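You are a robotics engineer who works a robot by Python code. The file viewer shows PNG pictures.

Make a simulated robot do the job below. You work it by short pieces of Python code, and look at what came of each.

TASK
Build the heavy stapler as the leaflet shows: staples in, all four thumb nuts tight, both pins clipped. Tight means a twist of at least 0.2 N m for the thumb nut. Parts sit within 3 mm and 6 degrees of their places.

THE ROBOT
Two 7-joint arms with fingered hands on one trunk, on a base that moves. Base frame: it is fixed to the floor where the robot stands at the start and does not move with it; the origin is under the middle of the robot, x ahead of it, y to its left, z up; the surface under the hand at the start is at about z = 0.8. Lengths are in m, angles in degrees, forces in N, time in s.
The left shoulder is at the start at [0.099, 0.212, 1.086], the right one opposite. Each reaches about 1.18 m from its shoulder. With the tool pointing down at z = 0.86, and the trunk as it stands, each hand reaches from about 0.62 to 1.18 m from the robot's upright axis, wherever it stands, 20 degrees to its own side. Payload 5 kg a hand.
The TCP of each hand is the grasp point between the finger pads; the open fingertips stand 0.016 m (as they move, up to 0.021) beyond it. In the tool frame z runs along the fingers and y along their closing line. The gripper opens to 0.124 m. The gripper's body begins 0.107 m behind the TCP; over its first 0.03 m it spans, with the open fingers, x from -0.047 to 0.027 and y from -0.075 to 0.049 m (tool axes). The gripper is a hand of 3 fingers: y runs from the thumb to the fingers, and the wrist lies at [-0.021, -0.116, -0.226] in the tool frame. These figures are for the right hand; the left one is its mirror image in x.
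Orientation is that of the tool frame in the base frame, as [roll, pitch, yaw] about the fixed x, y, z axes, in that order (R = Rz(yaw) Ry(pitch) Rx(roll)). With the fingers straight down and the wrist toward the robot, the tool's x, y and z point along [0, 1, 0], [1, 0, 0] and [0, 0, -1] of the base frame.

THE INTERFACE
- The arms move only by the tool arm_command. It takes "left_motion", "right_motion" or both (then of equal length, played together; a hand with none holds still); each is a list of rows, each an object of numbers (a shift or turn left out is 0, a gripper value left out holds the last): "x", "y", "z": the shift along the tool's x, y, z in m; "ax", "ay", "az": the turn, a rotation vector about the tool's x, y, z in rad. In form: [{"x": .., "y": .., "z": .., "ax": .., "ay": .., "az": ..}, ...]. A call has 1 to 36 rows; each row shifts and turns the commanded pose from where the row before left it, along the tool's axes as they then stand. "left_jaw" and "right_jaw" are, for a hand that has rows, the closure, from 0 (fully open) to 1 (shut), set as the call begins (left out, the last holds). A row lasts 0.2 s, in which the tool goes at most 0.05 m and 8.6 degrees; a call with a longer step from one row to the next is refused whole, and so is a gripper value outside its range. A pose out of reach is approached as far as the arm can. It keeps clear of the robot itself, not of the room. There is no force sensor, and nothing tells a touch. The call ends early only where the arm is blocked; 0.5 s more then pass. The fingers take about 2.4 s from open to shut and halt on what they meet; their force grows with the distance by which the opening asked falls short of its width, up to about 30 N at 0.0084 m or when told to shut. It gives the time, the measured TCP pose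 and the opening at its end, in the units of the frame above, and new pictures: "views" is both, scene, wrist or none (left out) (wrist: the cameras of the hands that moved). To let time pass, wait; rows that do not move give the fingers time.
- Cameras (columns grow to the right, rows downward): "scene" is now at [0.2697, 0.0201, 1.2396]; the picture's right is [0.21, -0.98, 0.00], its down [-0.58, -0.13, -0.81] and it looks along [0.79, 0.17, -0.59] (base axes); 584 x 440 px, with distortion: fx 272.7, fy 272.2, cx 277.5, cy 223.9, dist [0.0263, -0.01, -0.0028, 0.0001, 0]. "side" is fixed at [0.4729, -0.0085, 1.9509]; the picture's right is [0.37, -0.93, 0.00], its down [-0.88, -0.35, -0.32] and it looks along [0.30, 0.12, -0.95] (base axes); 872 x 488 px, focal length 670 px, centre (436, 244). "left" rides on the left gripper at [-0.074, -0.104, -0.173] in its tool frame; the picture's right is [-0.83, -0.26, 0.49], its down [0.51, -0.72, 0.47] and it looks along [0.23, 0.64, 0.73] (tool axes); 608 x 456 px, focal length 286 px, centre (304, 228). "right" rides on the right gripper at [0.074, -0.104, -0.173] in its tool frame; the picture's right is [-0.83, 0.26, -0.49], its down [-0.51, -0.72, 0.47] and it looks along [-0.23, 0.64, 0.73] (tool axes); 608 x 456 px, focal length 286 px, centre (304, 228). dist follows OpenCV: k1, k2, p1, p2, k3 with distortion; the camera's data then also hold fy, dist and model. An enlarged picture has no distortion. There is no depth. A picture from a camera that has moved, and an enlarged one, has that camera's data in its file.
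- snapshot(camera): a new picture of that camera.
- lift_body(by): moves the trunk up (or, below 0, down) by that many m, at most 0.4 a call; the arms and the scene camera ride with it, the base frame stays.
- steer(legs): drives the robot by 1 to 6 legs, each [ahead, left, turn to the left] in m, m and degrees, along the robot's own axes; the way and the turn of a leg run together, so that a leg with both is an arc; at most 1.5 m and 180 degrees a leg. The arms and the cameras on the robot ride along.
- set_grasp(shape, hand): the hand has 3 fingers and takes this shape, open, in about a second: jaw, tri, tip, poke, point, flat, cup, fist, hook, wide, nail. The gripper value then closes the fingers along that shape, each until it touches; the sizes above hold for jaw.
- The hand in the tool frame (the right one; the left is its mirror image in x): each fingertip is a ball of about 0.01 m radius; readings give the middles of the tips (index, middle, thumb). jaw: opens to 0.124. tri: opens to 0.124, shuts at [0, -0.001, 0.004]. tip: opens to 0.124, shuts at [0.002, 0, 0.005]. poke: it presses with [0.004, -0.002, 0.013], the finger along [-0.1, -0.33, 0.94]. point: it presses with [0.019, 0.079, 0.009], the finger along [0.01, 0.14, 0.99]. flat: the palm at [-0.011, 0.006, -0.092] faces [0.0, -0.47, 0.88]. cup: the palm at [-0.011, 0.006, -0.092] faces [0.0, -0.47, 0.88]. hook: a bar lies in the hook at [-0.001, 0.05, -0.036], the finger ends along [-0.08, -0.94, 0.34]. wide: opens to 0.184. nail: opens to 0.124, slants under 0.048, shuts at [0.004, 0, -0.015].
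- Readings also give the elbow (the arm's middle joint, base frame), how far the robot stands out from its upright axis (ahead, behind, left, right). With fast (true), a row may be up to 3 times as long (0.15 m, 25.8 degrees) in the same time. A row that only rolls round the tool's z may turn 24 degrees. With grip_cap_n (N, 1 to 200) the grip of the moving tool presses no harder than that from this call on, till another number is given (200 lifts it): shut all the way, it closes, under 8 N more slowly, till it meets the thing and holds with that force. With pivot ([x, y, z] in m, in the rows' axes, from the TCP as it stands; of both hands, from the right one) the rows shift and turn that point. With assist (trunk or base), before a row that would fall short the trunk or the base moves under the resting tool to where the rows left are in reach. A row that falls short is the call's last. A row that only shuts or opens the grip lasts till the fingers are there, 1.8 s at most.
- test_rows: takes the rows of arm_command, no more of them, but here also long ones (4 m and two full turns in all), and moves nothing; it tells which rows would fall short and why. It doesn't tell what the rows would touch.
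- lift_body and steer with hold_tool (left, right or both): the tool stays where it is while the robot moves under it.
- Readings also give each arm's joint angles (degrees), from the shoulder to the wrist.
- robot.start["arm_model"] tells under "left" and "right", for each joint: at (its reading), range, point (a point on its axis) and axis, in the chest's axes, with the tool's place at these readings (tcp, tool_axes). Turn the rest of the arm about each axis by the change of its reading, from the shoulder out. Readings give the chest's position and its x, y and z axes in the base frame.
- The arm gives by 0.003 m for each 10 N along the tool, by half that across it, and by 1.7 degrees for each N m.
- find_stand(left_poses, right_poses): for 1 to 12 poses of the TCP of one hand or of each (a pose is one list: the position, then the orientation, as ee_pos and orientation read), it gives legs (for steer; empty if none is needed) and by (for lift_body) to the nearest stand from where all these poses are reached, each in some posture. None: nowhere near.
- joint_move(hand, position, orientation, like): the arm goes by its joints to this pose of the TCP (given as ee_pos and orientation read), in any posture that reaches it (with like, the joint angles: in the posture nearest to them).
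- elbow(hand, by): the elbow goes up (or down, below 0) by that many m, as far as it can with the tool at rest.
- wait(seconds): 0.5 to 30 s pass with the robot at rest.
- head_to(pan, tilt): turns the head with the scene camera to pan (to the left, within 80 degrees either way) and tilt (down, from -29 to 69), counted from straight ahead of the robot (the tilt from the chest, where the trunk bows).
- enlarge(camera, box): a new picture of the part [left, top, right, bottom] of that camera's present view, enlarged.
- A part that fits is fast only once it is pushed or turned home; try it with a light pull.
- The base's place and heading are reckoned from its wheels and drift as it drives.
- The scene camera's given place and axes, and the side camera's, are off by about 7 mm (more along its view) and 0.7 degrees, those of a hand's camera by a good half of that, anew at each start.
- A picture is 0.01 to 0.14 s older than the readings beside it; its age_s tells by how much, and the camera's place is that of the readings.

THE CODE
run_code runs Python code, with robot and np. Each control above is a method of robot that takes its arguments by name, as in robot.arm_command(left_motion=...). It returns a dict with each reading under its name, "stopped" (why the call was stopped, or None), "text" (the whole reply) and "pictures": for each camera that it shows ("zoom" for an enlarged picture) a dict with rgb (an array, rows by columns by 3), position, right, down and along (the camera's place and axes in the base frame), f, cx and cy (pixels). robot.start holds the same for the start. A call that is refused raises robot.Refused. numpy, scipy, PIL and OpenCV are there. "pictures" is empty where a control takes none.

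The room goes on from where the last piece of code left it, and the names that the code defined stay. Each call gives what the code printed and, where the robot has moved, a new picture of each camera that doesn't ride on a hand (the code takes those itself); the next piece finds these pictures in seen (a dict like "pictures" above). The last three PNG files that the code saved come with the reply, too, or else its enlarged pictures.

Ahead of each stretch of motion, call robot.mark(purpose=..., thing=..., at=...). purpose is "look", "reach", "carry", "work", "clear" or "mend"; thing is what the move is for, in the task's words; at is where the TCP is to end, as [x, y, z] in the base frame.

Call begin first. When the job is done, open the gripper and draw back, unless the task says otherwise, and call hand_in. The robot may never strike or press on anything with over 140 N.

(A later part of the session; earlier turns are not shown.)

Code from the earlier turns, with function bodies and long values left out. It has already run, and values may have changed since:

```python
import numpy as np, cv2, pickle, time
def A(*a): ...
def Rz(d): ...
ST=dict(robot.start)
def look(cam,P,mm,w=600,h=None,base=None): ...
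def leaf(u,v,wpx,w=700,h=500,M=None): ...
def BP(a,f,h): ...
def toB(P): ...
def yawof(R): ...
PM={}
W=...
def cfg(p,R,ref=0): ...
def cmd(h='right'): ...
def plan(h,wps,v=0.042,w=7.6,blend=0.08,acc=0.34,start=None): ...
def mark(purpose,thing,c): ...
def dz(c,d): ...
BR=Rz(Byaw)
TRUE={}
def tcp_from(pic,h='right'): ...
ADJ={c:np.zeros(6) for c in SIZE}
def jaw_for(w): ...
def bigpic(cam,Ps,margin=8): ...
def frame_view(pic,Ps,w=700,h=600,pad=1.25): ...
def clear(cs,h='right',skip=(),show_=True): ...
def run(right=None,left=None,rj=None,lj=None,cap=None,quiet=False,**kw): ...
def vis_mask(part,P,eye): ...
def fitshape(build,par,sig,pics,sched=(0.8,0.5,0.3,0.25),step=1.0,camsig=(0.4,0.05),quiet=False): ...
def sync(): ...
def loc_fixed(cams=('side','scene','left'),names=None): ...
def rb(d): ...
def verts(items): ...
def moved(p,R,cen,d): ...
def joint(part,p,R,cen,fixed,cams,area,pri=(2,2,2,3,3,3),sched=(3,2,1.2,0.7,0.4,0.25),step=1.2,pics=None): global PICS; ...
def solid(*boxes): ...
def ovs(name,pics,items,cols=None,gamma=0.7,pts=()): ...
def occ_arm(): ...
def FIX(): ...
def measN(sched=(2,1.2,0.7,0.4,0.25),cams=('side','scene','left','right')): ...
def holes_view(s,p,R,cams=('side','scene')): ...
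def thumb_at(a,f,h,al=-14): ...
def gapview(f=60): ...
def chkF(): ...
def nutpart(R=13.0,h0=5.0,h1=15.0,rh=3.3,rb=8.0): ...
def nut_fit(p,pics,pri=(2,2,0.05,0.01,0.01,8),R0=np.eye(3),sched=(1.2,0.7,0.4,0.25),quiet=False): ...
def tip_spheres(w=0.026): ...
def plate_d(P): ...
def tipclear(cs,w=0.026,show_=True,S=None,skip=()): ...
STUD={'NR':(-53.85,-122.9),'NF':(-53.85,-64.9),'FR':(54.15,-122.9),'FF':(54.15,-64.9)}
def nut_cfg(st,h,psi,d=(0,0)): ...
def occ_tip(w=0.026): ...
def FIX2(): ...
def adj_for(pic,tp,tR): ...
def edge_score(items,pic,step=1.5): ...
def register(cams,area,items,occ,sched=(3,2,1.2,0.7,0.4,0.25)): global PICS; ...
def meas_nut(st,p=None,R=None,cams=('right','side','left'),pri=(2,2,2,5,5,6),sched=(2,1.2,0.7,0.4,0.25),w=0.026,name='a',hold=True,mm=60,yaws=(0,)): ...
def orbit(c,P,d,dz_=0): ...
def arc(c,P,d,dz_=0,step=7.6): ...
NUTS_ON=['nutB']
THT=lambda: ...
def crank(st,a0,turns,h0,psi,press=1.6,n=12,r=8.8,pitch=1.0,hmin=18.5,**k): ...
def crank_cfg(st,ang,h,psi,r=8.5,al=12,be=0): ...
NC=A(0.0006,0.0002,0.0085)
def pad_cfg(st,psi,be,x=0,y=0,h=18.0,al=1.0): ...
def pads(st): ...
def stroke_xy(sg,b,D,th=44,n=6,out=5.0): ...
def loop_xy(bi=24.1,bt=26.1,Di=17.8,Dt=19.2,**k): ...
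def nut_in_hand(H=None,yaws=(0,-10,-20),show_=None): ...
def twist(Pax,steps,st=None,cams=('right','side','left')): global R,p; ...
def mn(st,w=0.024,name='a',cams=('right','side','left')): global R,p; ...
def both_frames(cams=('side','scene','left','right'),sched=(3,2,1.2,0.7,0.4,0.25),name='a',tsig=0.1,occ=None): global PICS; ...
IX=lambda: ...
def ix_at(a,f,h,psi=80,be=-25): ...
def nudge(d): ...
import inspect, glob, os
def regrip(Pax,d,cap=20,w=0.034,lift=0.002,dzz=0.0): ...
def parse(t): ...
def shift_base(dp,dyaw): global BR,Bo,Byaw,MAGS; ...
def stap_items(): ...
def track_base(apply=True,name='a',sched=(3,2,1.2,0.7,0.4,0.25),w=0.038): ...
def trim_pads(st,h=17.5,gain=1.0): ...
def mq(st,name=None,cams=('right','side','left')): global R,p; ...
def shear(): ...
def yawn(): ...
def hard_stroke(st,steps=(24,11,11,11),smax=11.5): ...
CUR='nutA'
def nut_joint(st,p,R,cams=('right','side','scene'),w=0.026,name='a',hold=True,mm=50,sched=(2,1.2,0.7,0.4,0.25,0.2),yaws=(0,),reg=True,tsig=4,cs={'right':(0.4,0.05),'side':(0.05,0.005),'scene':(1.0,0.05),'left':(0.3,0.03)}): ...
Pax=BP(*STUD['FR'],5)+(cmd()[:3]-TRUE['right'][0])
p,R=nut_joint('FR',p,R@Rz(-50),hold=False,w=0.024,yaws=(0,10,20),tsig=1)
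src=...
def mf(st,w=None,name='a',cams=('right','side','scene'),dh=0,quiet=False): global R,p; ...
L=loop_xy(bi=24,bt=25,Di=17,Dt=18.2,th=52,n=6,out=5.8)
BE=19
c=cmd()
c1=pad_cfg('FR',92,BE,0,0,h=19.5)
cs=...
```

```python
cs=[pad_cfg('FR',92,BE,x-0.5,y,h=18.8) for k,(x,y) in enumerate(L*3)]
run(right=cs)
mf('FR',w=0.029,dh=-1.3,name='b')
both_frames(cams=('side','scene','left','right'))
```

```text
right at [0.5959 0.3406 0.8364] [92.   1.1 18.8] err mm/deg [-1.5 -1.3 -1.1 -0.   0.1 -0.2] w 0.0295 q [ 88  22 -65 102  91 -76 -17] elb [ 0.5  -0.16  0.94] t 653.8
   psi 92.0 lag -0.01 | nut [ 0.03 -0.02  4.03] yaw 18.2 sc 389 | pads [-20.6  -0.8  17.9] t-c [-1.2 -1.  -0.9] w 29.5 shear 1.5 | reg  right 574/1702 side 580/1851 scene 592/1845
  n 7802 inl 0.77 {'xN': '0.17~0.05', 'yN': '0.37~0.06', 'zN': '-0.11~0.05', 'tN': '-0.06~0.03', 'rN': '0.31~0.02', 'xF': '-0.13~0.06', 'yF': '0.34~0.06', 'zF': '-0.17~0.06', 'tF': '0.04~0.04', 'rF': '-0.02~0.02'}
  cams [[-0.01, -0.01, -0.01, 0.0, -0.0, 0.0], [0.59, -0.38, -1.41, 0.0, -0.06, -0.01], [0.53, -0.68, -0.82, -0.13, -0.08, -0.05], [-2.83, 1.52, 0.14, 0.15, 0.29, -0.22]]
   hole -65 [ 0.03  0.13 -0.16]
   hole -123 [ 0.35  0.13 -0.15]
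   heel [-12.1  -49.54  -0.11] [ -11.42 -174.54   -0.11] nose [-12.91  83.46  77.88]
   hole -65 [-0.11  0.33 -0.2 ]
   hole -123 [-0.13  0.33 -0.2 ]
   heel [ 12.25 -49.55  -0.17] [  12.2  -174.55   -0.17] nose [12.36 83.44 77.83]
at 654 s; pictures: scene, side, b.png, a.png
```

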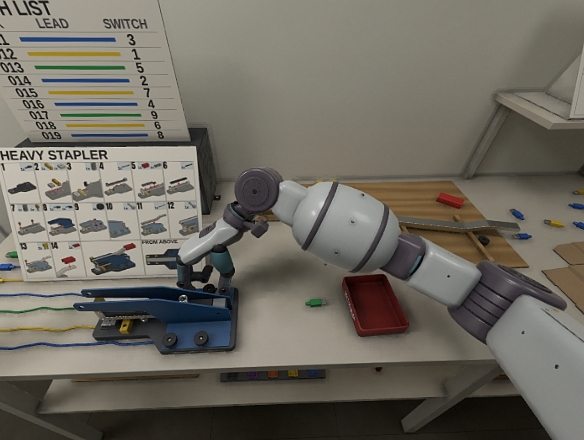

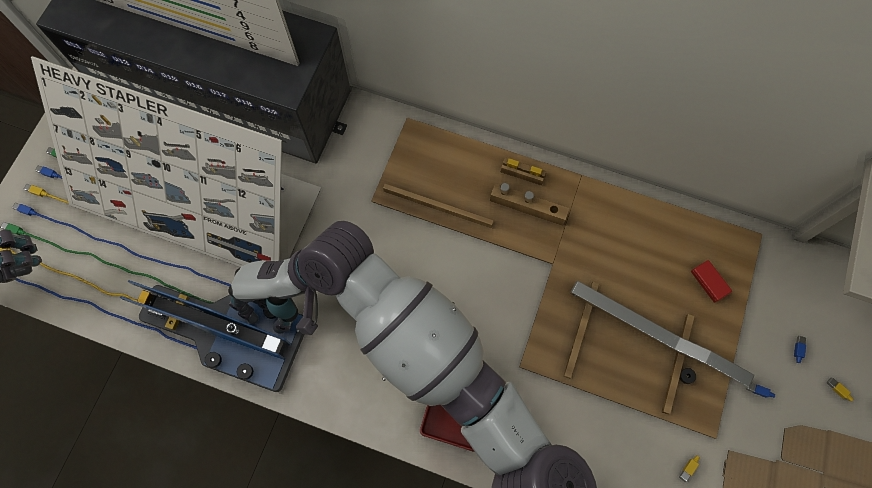

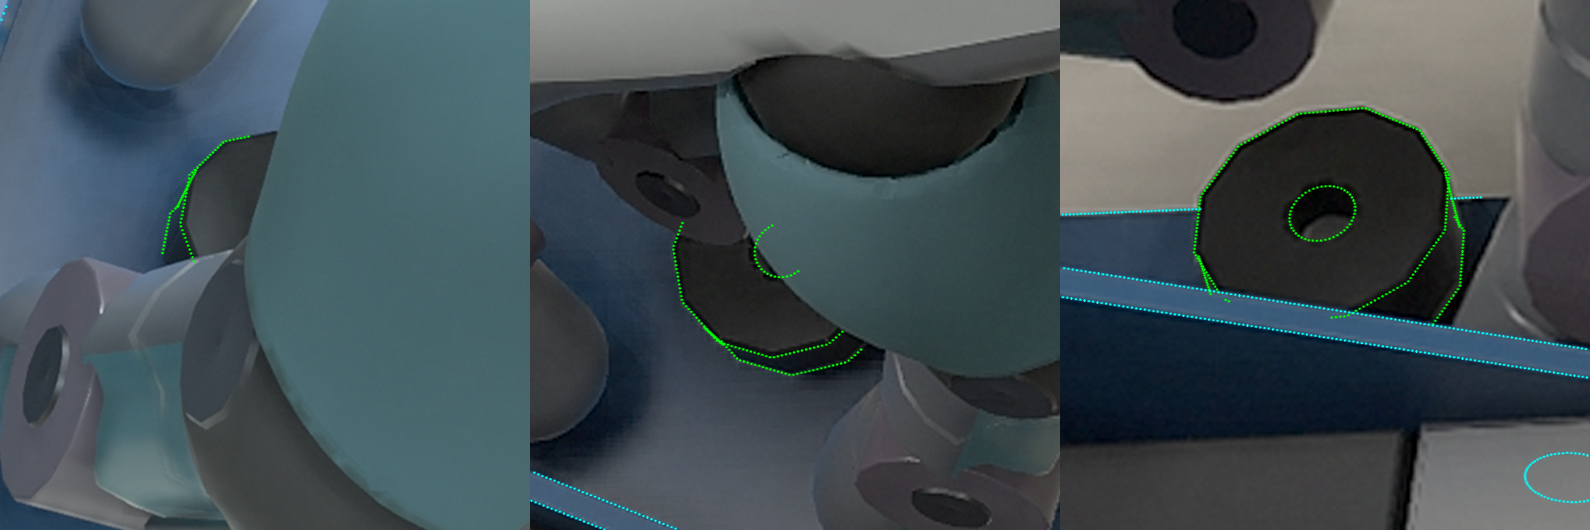

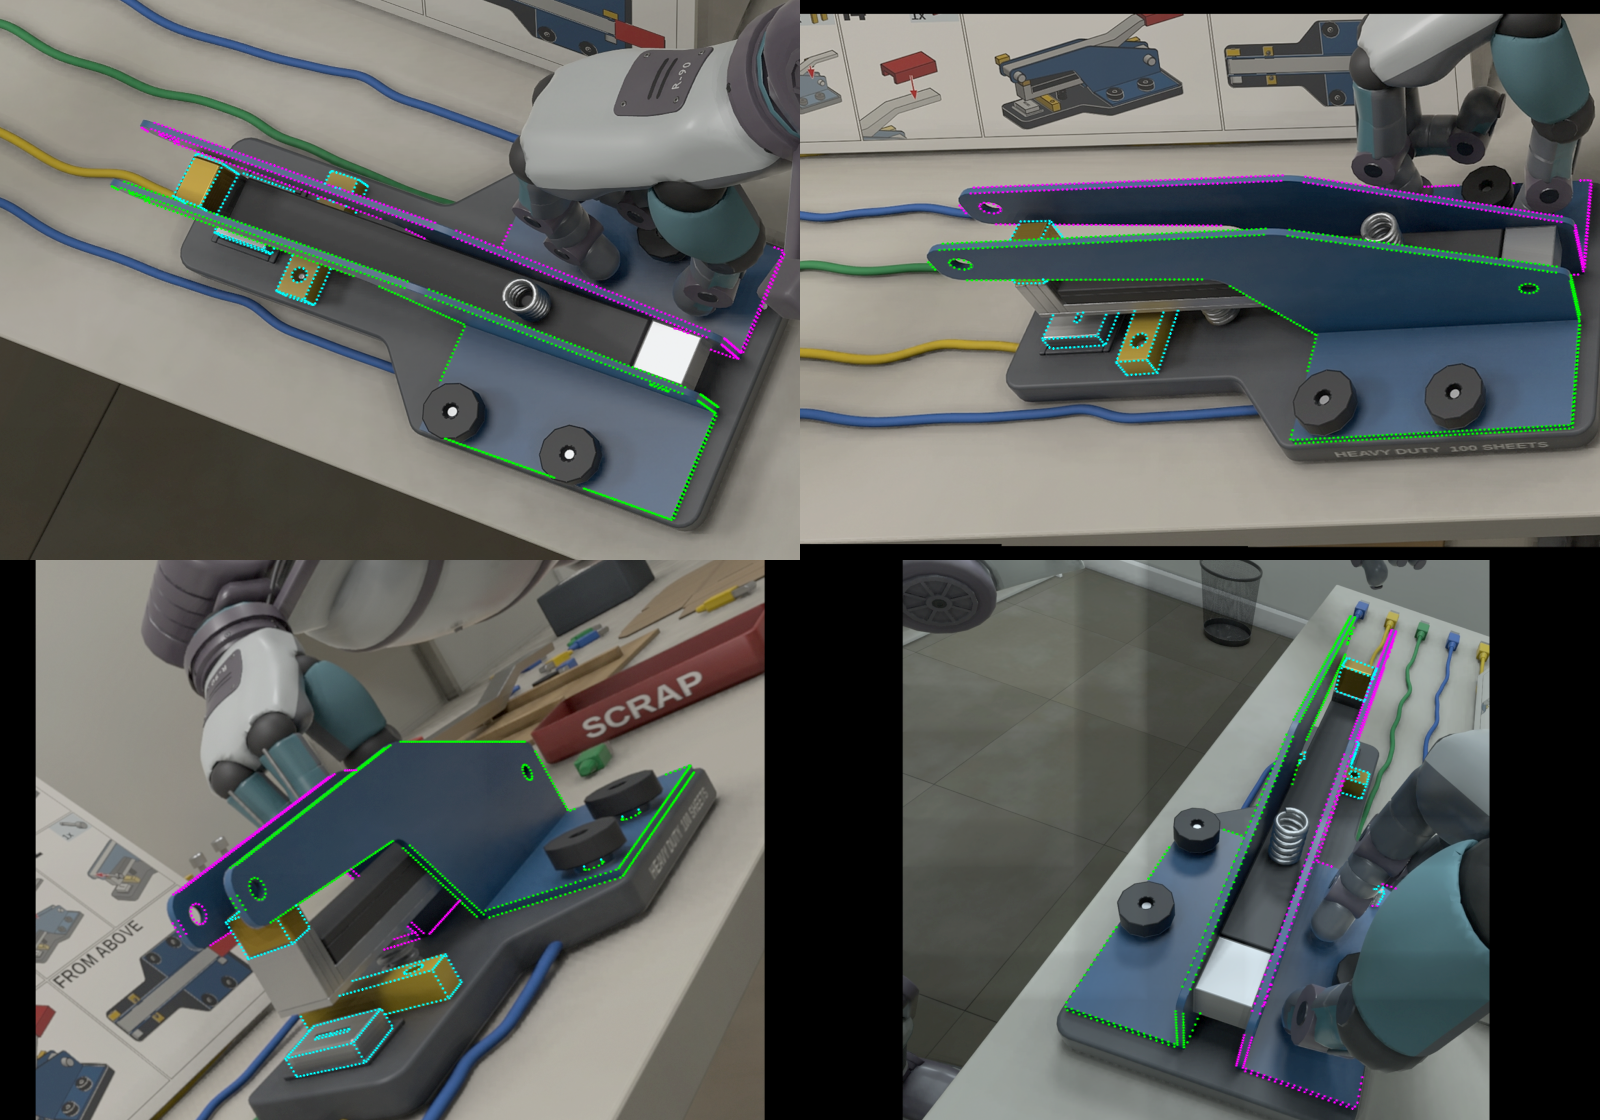

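```python
cs=[pad_cfg('FR',92,BE,x-0.8,y+0.3,h=18.8) for k,(x,y) in enumerate(L)]
c1=pad_cfg('FR',112,BE,-0.6,0.6,h=18.6)
run(right=cs,quiet=True)
run(right=plan('right',[c1],v=0.012),rj=jaw_for(0.034),cap=6)
mf('FR',w=0.034,dh=-0.3)
```

```text
right at [0.6144 0.3425 0.8358] [112.    0.7  19. ] err mm/deg [-2.6 -1.9 -1.4 -0.  -0.3  0. ] w 0.0348 q [ 92  16 -66  90 100 -87 -38] elb [ 0.53 -0.11  0.96] t 659.6
   psi 112.0 lag 0.09 | nut [0.02 0.02 3.77] yaw 13.4 sc 668 | pads [-0.5 -0.3 16.7] t-c [-0.8 -1.1 -1.9] w 34.8 shear 3.2 | reg  right 783/1577 side 704/1932 scene 618/1848
at 660 s; pictures: scene, side, a.png
```

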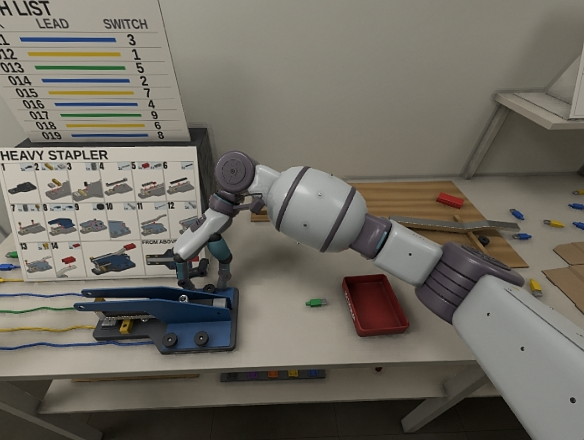

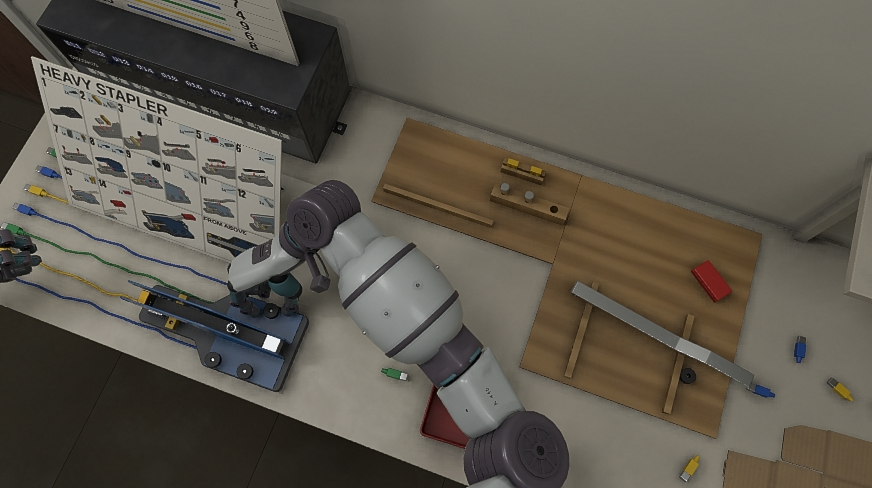

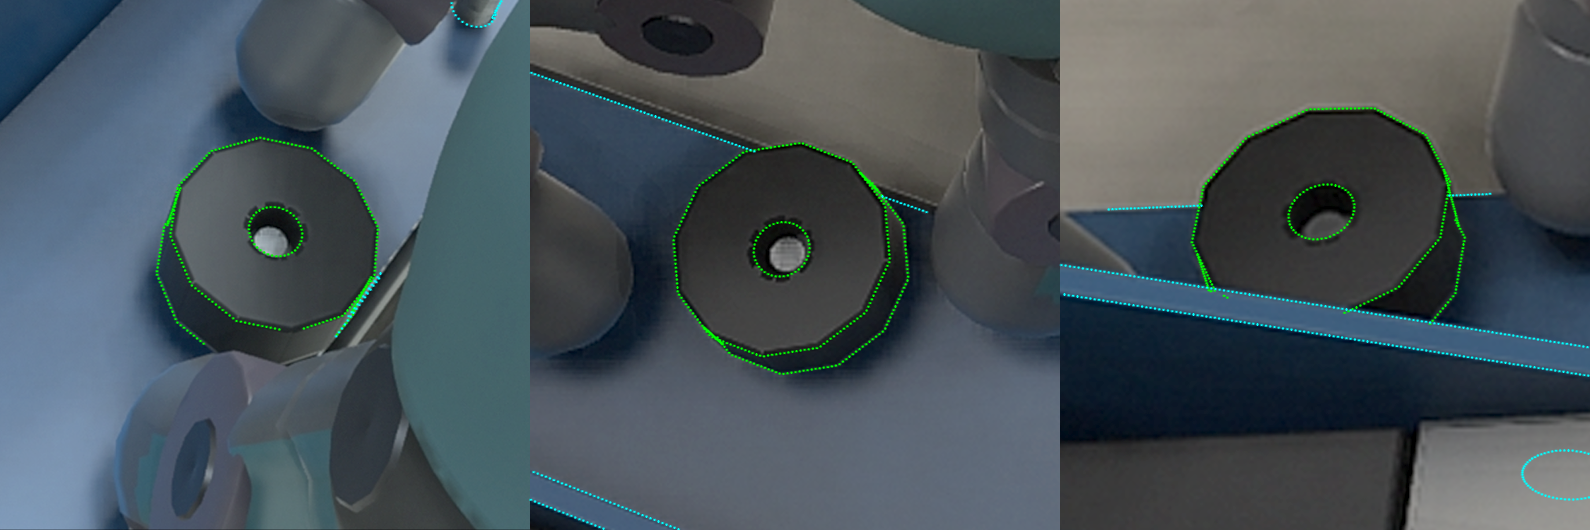

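```python
mq0=mq
def mq(st,name=None): mf(st,name=name)
Pax=BP(*STUD['FR'],5)+(cmd()[:3]-TRUE['right'][0])*0.8
c=dz(cmd(),0.001)
run(right=[c]*3,rj=1.0,cap=22,quiet=True)
run(right=arc(cmd(),Pax,-54),quiet=True); mq('FR')
regrip(Pax,54,cap=24); mq('FR')
run(right=arc(cmd(),Pax,-28),quiet=True); mq('FR')
run(right=arc(cmd(),Pax,-26),quiet=True); mq('FR','a')
```

```text
psi 58.0 lag 0.15 | nut [-0.02  0.04  3.68] yaw 28.3 sc 366 | pads [ 0.1 -0.9 17.4] t-c [-0.2 -1.9 -2.2] w 16.4 shear 5.5 | reg  right 514/1785 side 630/1898 scene 619/1855
   psi 112.0 lag -0.05 | nut [-0.02  0.04  3.64] yaw 4.2 sc 513 | pads [ 0.4  0.1 17.2] t-c [ 0.1 -0.6 -2.4] w 18.7 shear 5.7 | reg  right 756/1561 side 729/1929 scene 603/1844
   psi 84.0 lag 0.22 | nut [-0.03  0.07  3.41] yaw 9.2 sc 487 | pads [-0.  -0.5 17. ] t-c [-0.4 -1.4 -2.5] w 17.9 shear 5.7 | reg  right 558/1710 side 590/1949 scene 597/1845
   psi 58.0 lag 0.27 | nut [-0.05  0.05  3.35] yaw 10.3 sc 371 | pads [ 0.2 -1.  17.2] t-c [-0.1 -2.  -2.4] w 17.9 shear 3.0 | reg  right 490/1785 side 494/1898 scene 589/1854
at 671 s; pictures: scene, side, a.png
```

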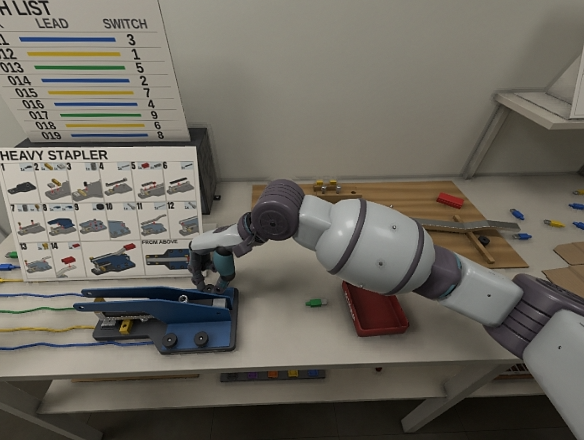

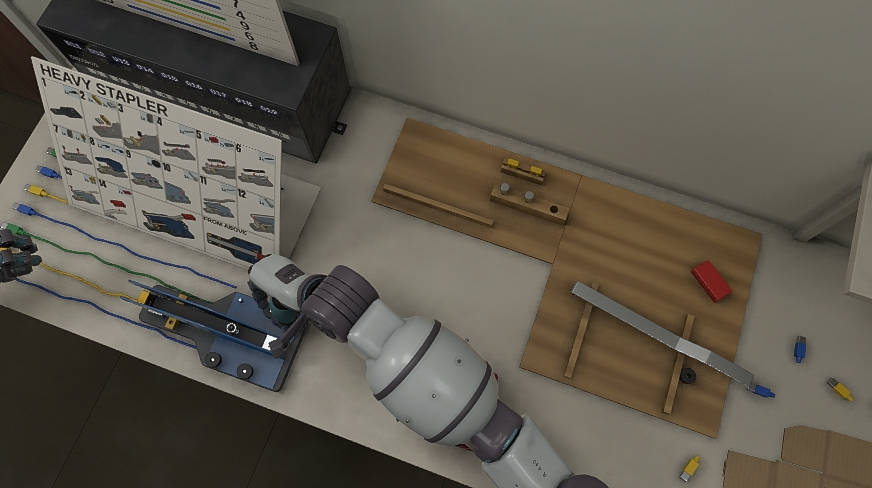

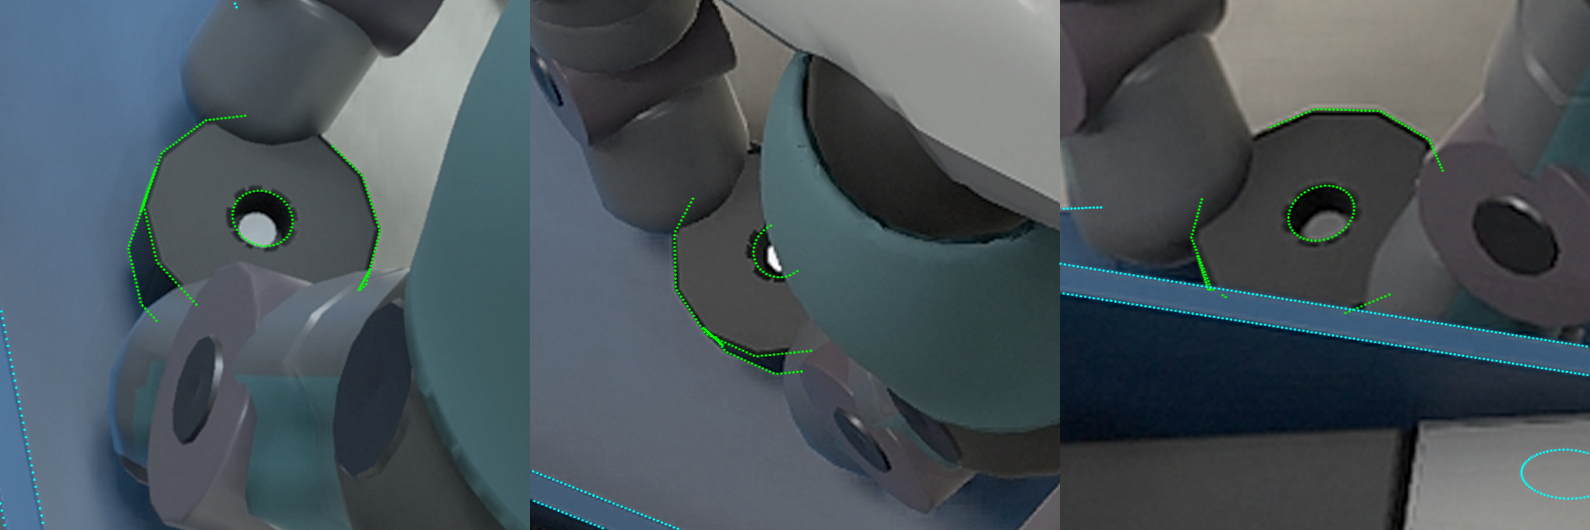

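```python
both_frames(cams=('side','scene','left','right'))
```

```text
n 7836 inl 0.79 {'xN': '0.03~0.05', 'yN': '0.31~0.06', 'zN': '-0.13~0.05', 'tN': '-0.01~0.03', 'rN': '0.32~0.02', 'xF': '0.03~0.06', 'yF': '0.22~0.06', 'zF': '-0.18~0.06', 'tF': '0.06~0.04', 'rF': '-0.20~0.02'}
  cams [[-0.02, 0.03, -0.04, -0.0, -0.0, -0.0], [0.62, -0.46, -1.63, -0.02, -0.0, 0.11], [-0.53, -0.67, -0.81, 0.03, 0.09, -0.09], [0.09, 2.23, 0.8, -0.2, -0.03, -0.15]]
   hole -65 [-0.12  0.08 -0.13]
   hole -123 [ 0.21  0.08 -0.13]
   heel [-12.25 -49.59  -0.13] [ -11.55 -174.59   -0.13] nose [-13.    83.41  77.87]
   hole -65 [ 0.15  0.08 -0.23]
   hole -123 [-0.06  0.08 -0.23]
   heel [ 12.55 -49.68  -0.18] [  12.11 -174.68   -0.18] nose [13.1  83.32 77.83]
at 671 s; pictures: a.png
```

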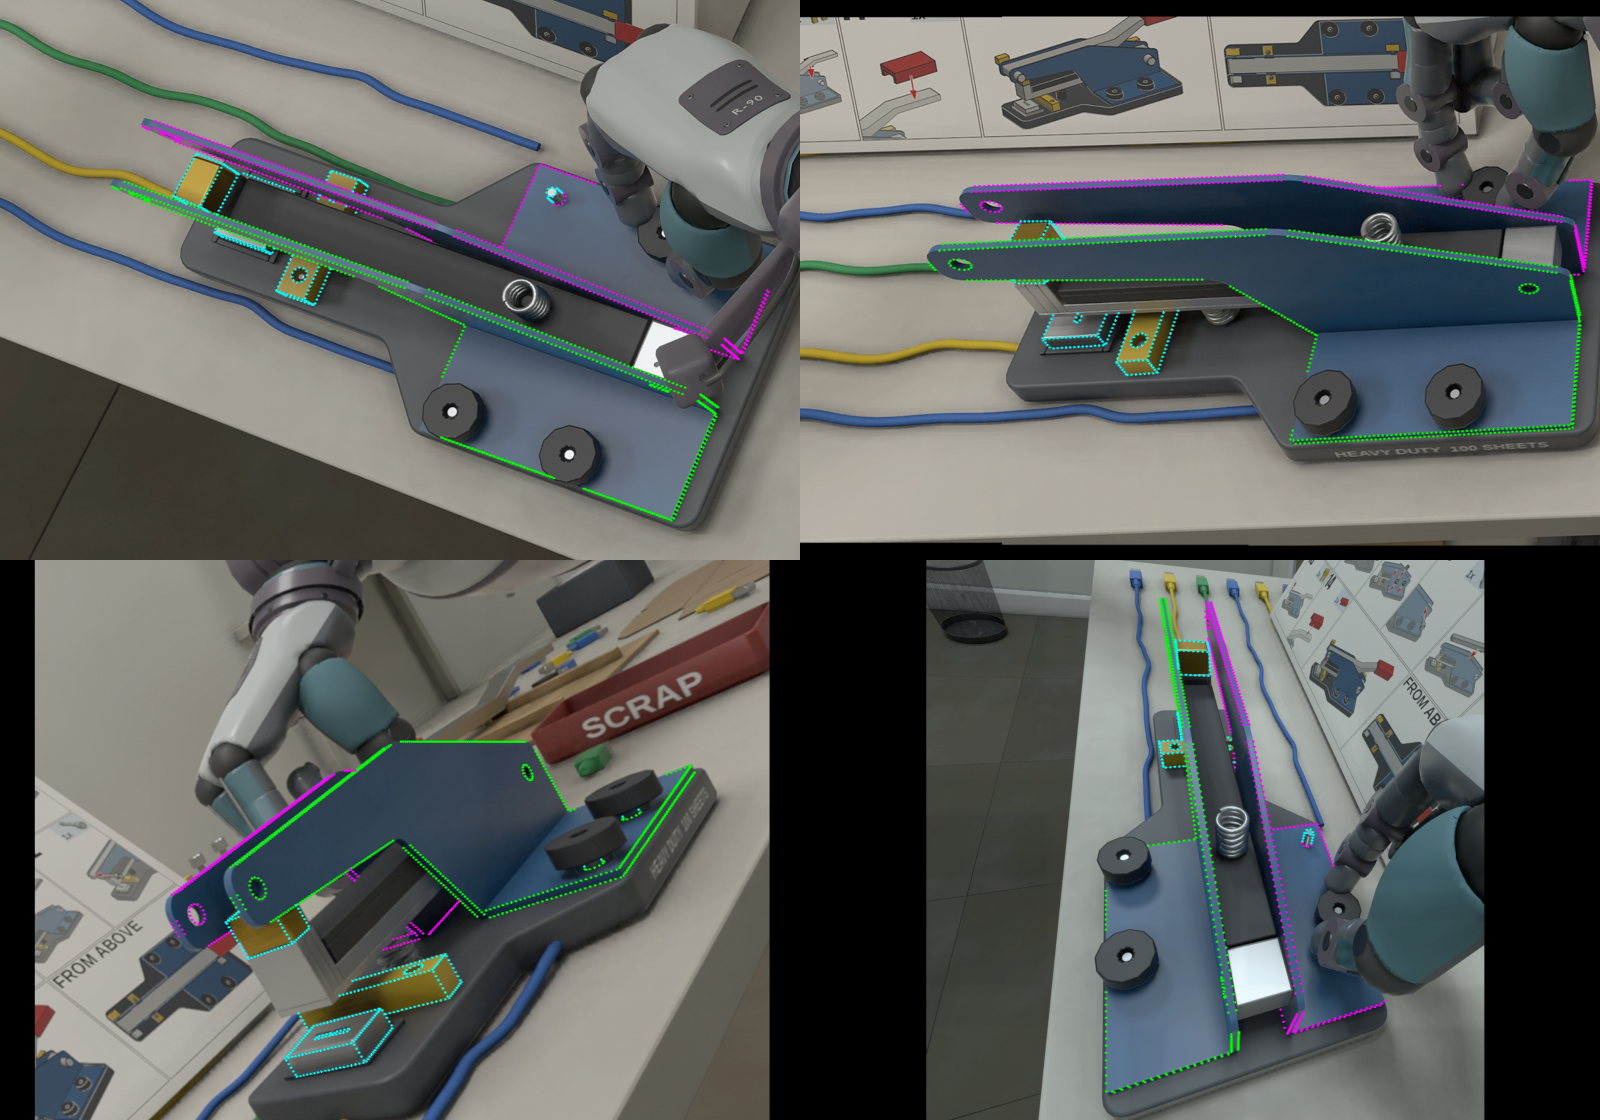

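```python
regrip(Pax,54,cap=26,dzz=0.0009); mq('FR')
run(right=arc(cmd(),Pax,-28),quiet=True); mq('FR')
run(right=arc(cmd(),Pax,-26),quiet=True); mq('FR','b')
both_frames(cams=('side','scene','left','right'),name=None)
```

```text
psi 112.0 lag 0.05 | nut [-0.01 -0.    3.29] yaw 11.8 sc 312 | pads [-0.6  0.5 24.9] t-c [-1.  -0.2  4.4] w 14.7 shear 2.5 | reg  right 843/1592 side 713/1937 scene 617/1845
   psi 84.0 lag 0.20 | nut [-0.01  0.01  3.15] yaw 17.4 sc 256 | pads [-2.   0.9 25. ] t-c [-2.4 -0.2  4.5] w 13.7 shear 3.9 | reg  right 685/1733 side 682/1954 scene 615/1846
   psi 58.0 lag 0.24 | nut [-0.03  0.01  3.24] yaw 29.3 sc 221 | pads [-2.4  1.3 25.8] t-c [-2.8  0.1  5.3] w 13.6 shear 5.9 | reg  right 559/1794 side 643/1902 scene 619/1856
  n 7870 inl 0.79 {'xN': '-0.01~0.05', 'yN': '0.28~0.06', 'zN': '-0.10~0.05', 'tN': '0.00~0.03', 'rN': '0.31~0.02', 'xF': '0.01~0.06', 'yF': '0.21~0.06', 'zF': '-0.16~0.06', 'tF': '0.09~0.03', 'rF': '-0.21~0.02'}
  cams [[-0.0, 0.03, -0.06, -0.0, -0.0, -0.0], [0.25, -0.01, -0.51, 0.01, -0.01, 0.03], [-0.31, 1.22, 0.56, -0.1, -0.03, 0.1], [-1.3, -2.83, -4.76, 0.07, -0.13, -0.21]]
   hole -65 [-0.15  0.05 -0.1 ]
   hole -123 [ 0.16  0.05 -0.1 ]
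   heel [-12.29 -49.62  -0.1 ] [ -11.61 -174.62   -0.1 ] nose [-13.01  83.38  77.9 ]
   hole -65 [ 0.12  0.05 -0.22]
   hole -123 [-0.09  0.05 -0.23]
   heel [ 12.53 -49.69  -0.16] [  12.06 -174.69   -0.16] nose [13.15 83.3  77.85]
at 680 s; pictures: scene, side, b.png
```

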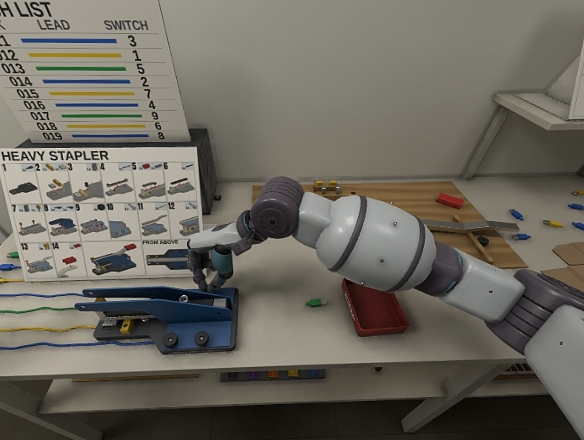

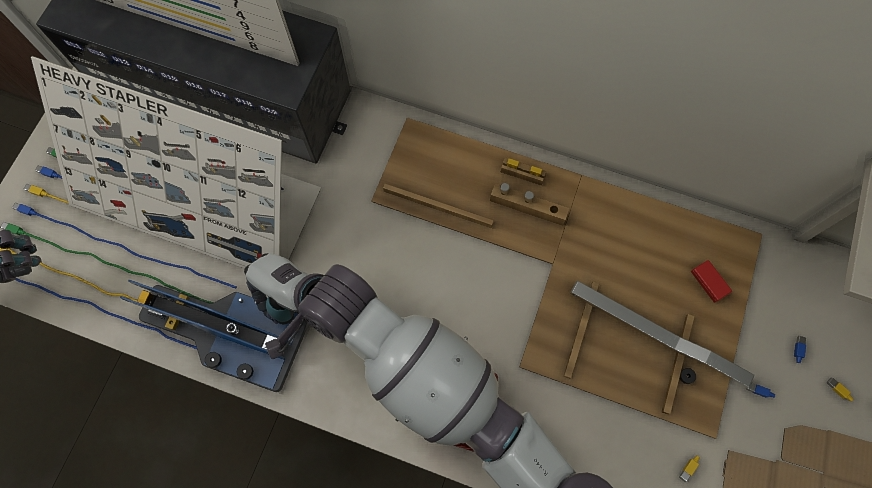

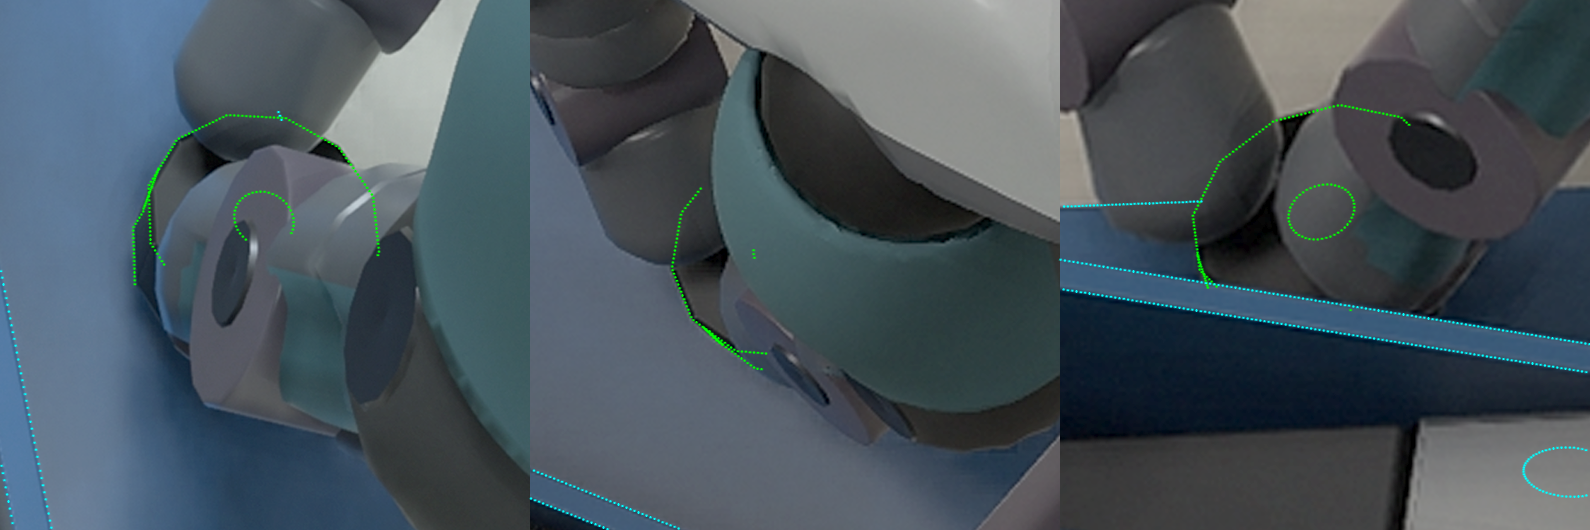

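```python
regrip(Pax,54,cap=26,dzz=-0.0016); mq('FR','a')
```

```text
psi 112.0 lag -0.07 | nut [-0.02 -0.01  3.44] yaw 1.7 sc 504 | pads [ 0.1  0.7 17.3] t-c [-0.3 -0.1 -1.6] w 19.1 shear 4.3 | reg  right 794/1558 side 713/1938 scene 620/1844
at 685 s; pictures: scene, side, a.png
```

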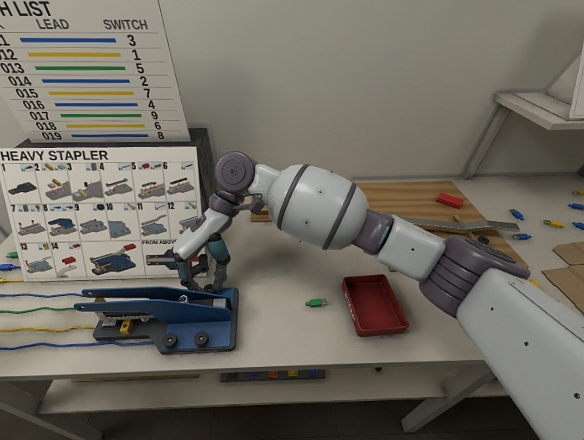

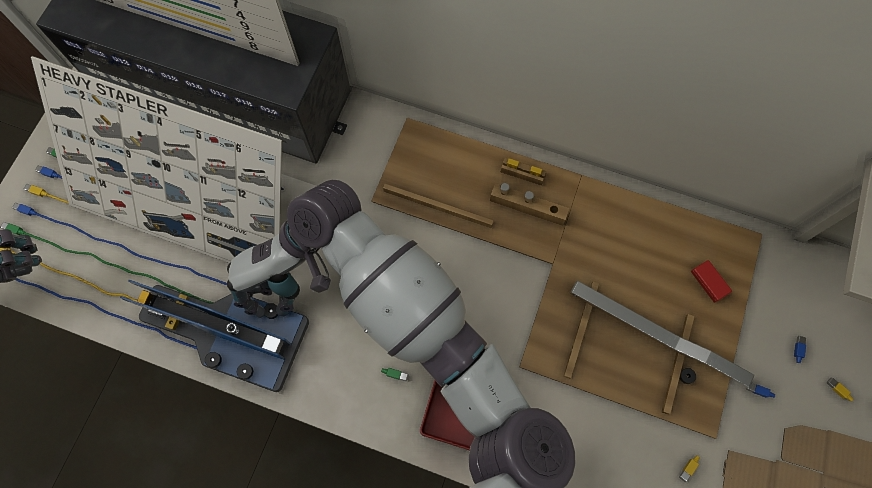

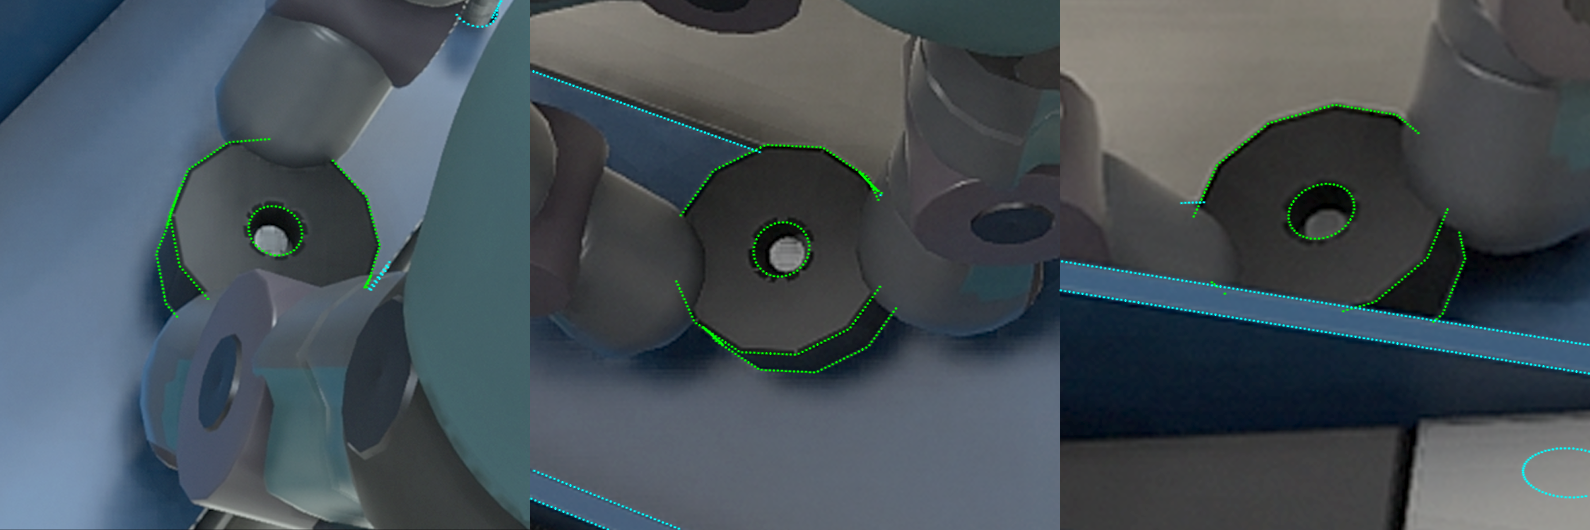

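```python
hard_stroke('FR',steps=(26,14,14))
```

```text
psi 86.0 lag 0.50 | nut [-0.02 -0.    3.43] yaw 21.2 sc 471 | pads [-0.9 -0.  17.7] t-c [-1.2 -0.9 -1.2] w 18.3 shear 7.7 | reg  right 614/1709 side 695/1952 scene 606/1845
      hand 26 nut 10.5
   psi 72.0 lag 0.32 | nut [-0.02  0.03  3.51] yaw 6.5 sc 397 | pads [-0.7 -0.2 18. ] t-c [-1.  -1.2 -0.9] w 17.8 shear 6.7 | reg  right 445/1799 side 644/1956 scene 610/1851
      hand 14 nut 14.7
   psi 58.0 lag 0.64 | nut [-0.03  0.01  3.46] yaw 21.1 sc 359 | pads [-0.2 -0.6 18.1] t-c [-0.5 -1.6 -0.8] w 17.8 shear 5.1 | reg  right 500/1798 side 614/1906 scene 617/1854
      hand 14 nut 15.4
at 689 s; pictures: scene, side, a.png
```

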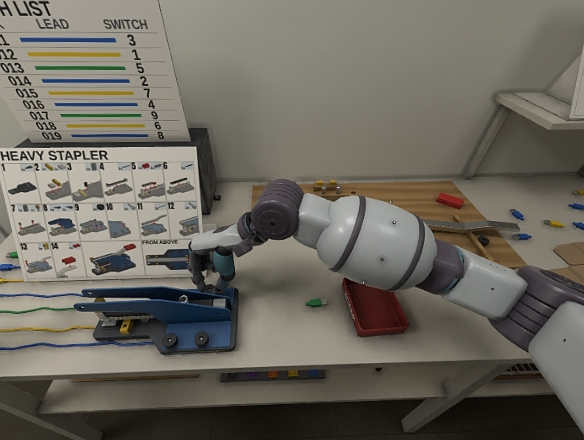

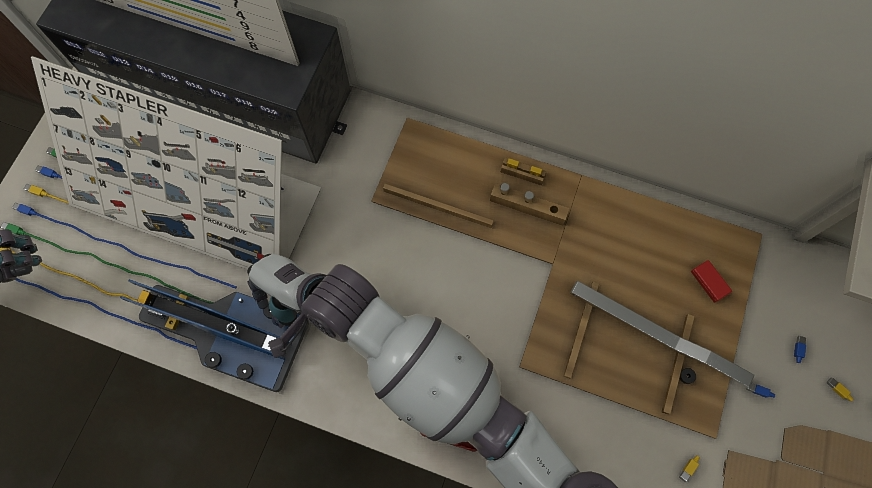

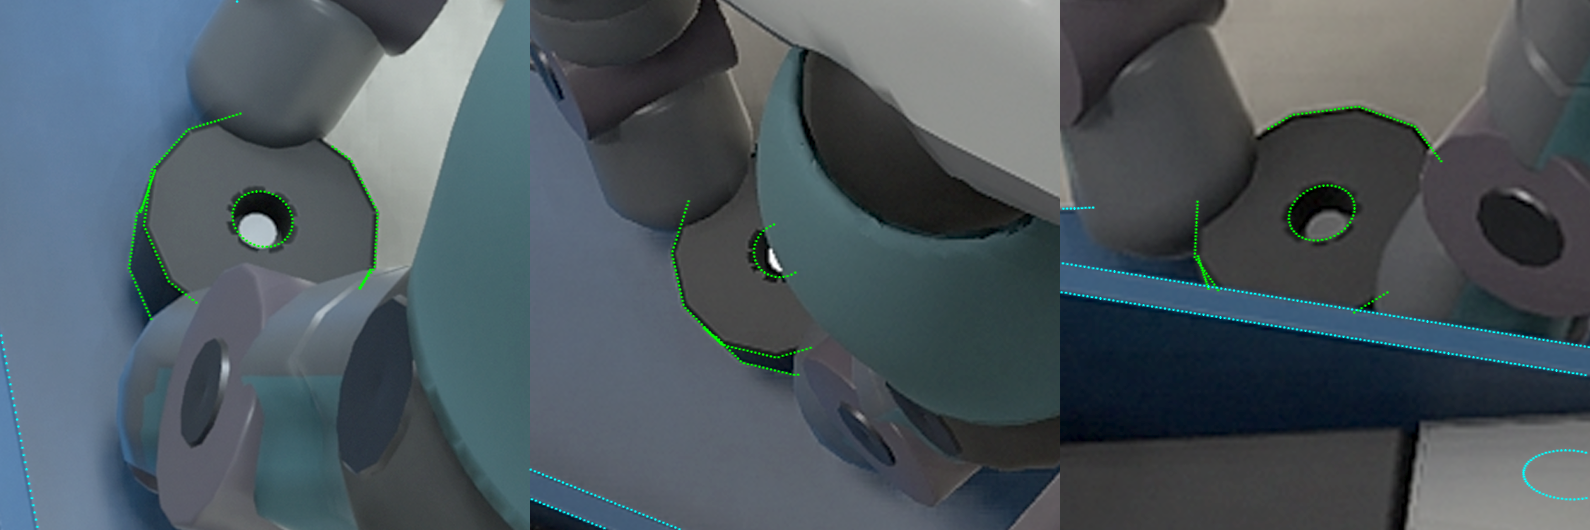

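```python
regrip(Pax,46,cap=26,dzz=-0.0005); mq('FR')
hard_stroke('FR',steps=(22,12,12),smax=10.5)
```

```text
psi 104.0 lag 0.17 | nut [-0.01 -0.    3.33] yaw 21.5 sc 489 | pads [-1.3  0.2 17.3] t-c [-1.6 -0.7 -1.1] w 19.6 shear 3.5 | reg  right 892/1771 side 680/1934 scene 618/1845
   psi 82.0 lag 0.33 | nut [-0.02  0.01  3.35] yaw 18.9 sc 357 | pads [-4.8  0.5 17. ] t-c [-5.1 -0.6 -1.4] w 18.6 shear 2.4 | reg  right 618/1765 side 620/1954 scene 611/1844
      hand 22 nut 2.6
   psi 70.0 lag 1.08 | nut [ 0.01 -0.01  3.3 ] yaw 17.5 sc 294 | pads [-6.   1.4 17.2] t-c [-6.3  0.2 -1.2] w 18.2 shear 4.8 | reg  right 465/1800 side 566/1956 scene 607/1850
      hand 12 nut 1.3
at 696 s; pictures: scene, side, a.png
```

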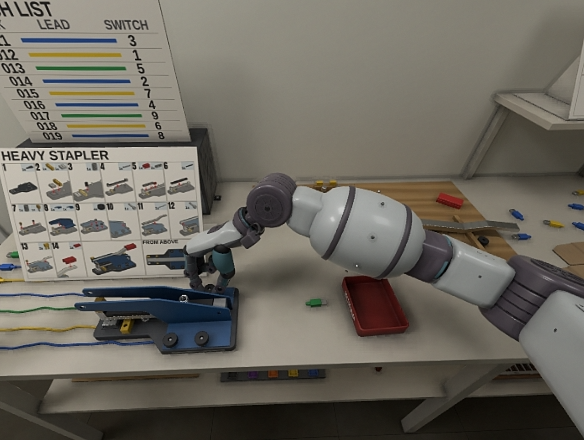

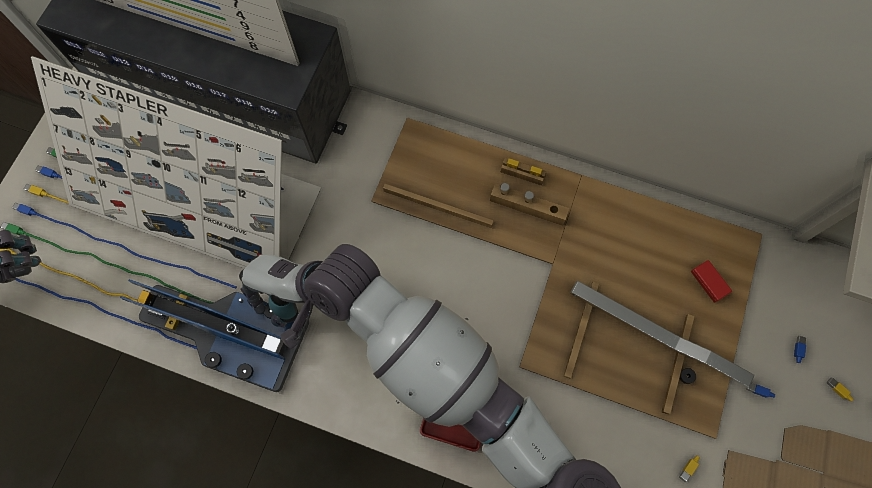

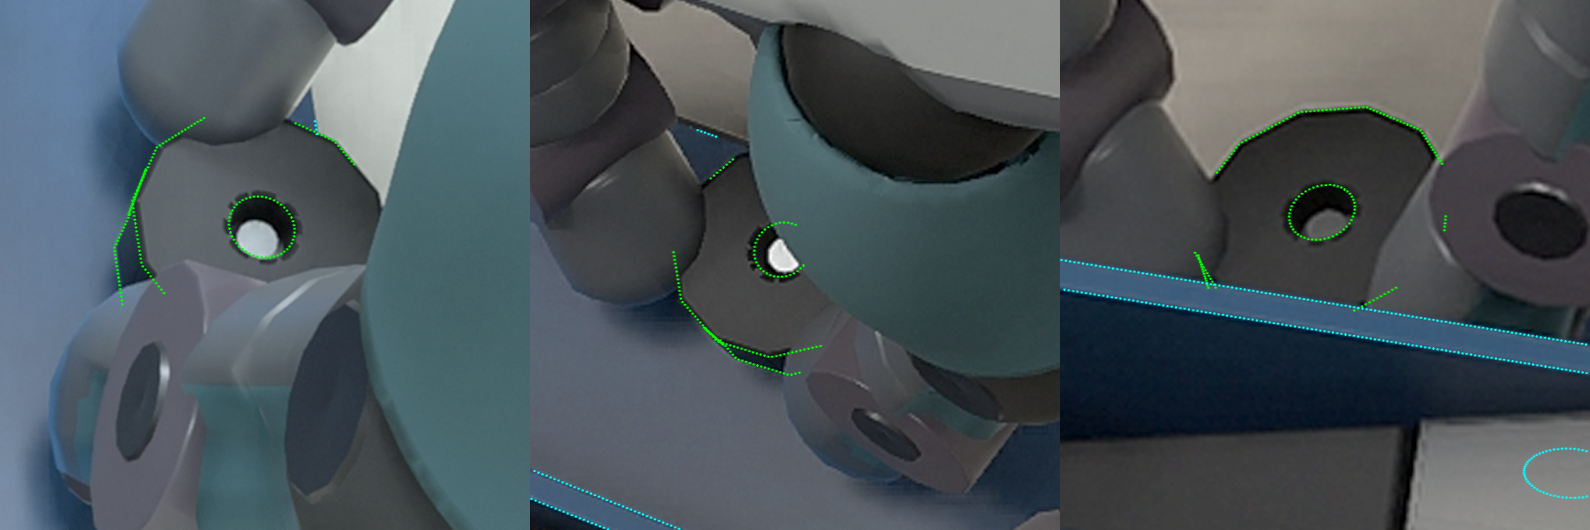

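```python
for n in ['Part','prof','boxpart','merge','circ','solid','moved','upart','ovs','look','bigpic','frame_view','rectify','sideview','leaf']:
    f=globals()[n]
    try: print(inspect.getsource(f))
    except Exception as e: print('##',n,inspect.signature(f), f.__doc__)
ADJ['side']=np.zeros(6)
q=bigpic('side',[A(0.78,-0.11,0.80),A(0.88,-0.11,0.80),A(0.76,-0.46,0.80),A(0.86,-0.46,0.85)])
ovs('a',[frame_view(q,[A(0.78,-0.11,0.80),A(0.88,-0.11,0.80),A(0.76,-0.46,0.80),A(0.86,-0.46,0.85)],1500,900,1.0)],[])
im=leaf(1018,570,230,800,800); print(type(im))
```

```text
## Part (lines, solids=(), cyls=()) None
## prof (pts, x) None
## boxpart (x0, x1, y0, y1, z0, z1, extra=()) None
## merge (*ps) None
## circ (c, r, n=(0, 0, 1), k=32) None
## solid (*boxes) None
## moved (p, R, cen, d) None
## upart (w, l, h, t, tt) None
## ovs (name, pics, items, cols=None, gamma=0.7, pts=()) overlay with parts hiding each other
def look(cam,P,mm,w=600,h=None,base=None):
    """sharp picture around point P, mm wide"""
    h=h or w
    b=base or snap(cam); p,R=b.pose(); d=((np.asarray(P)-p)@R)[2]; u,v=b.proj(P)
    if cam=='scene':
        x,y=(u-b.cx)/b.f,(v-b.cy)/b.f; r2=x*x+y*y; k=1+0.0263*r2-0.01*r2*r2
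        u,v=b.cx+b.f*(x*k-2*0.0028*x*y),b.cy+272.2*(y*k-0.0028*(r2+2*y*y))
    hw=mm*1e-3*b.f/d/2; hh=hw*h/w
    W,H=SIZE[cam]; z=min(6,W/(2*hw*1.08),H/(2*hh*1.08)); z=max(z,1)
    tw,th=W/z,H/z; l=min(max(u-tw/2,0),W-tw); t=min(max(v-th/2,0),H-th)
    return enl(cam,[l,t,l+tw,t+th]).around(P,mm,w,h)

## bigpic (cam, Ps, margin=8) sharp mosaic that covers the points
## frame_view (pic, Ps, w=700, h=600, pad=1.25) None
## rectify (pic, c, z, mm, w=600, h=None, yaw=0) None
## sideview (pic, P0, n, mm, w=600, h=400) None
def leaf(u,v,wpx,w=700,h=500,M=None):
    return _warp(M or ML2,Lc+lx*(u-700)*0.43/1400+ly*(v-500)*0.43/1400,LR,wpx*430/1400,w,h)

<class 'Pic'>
at 696 s; pictures: a.png
```

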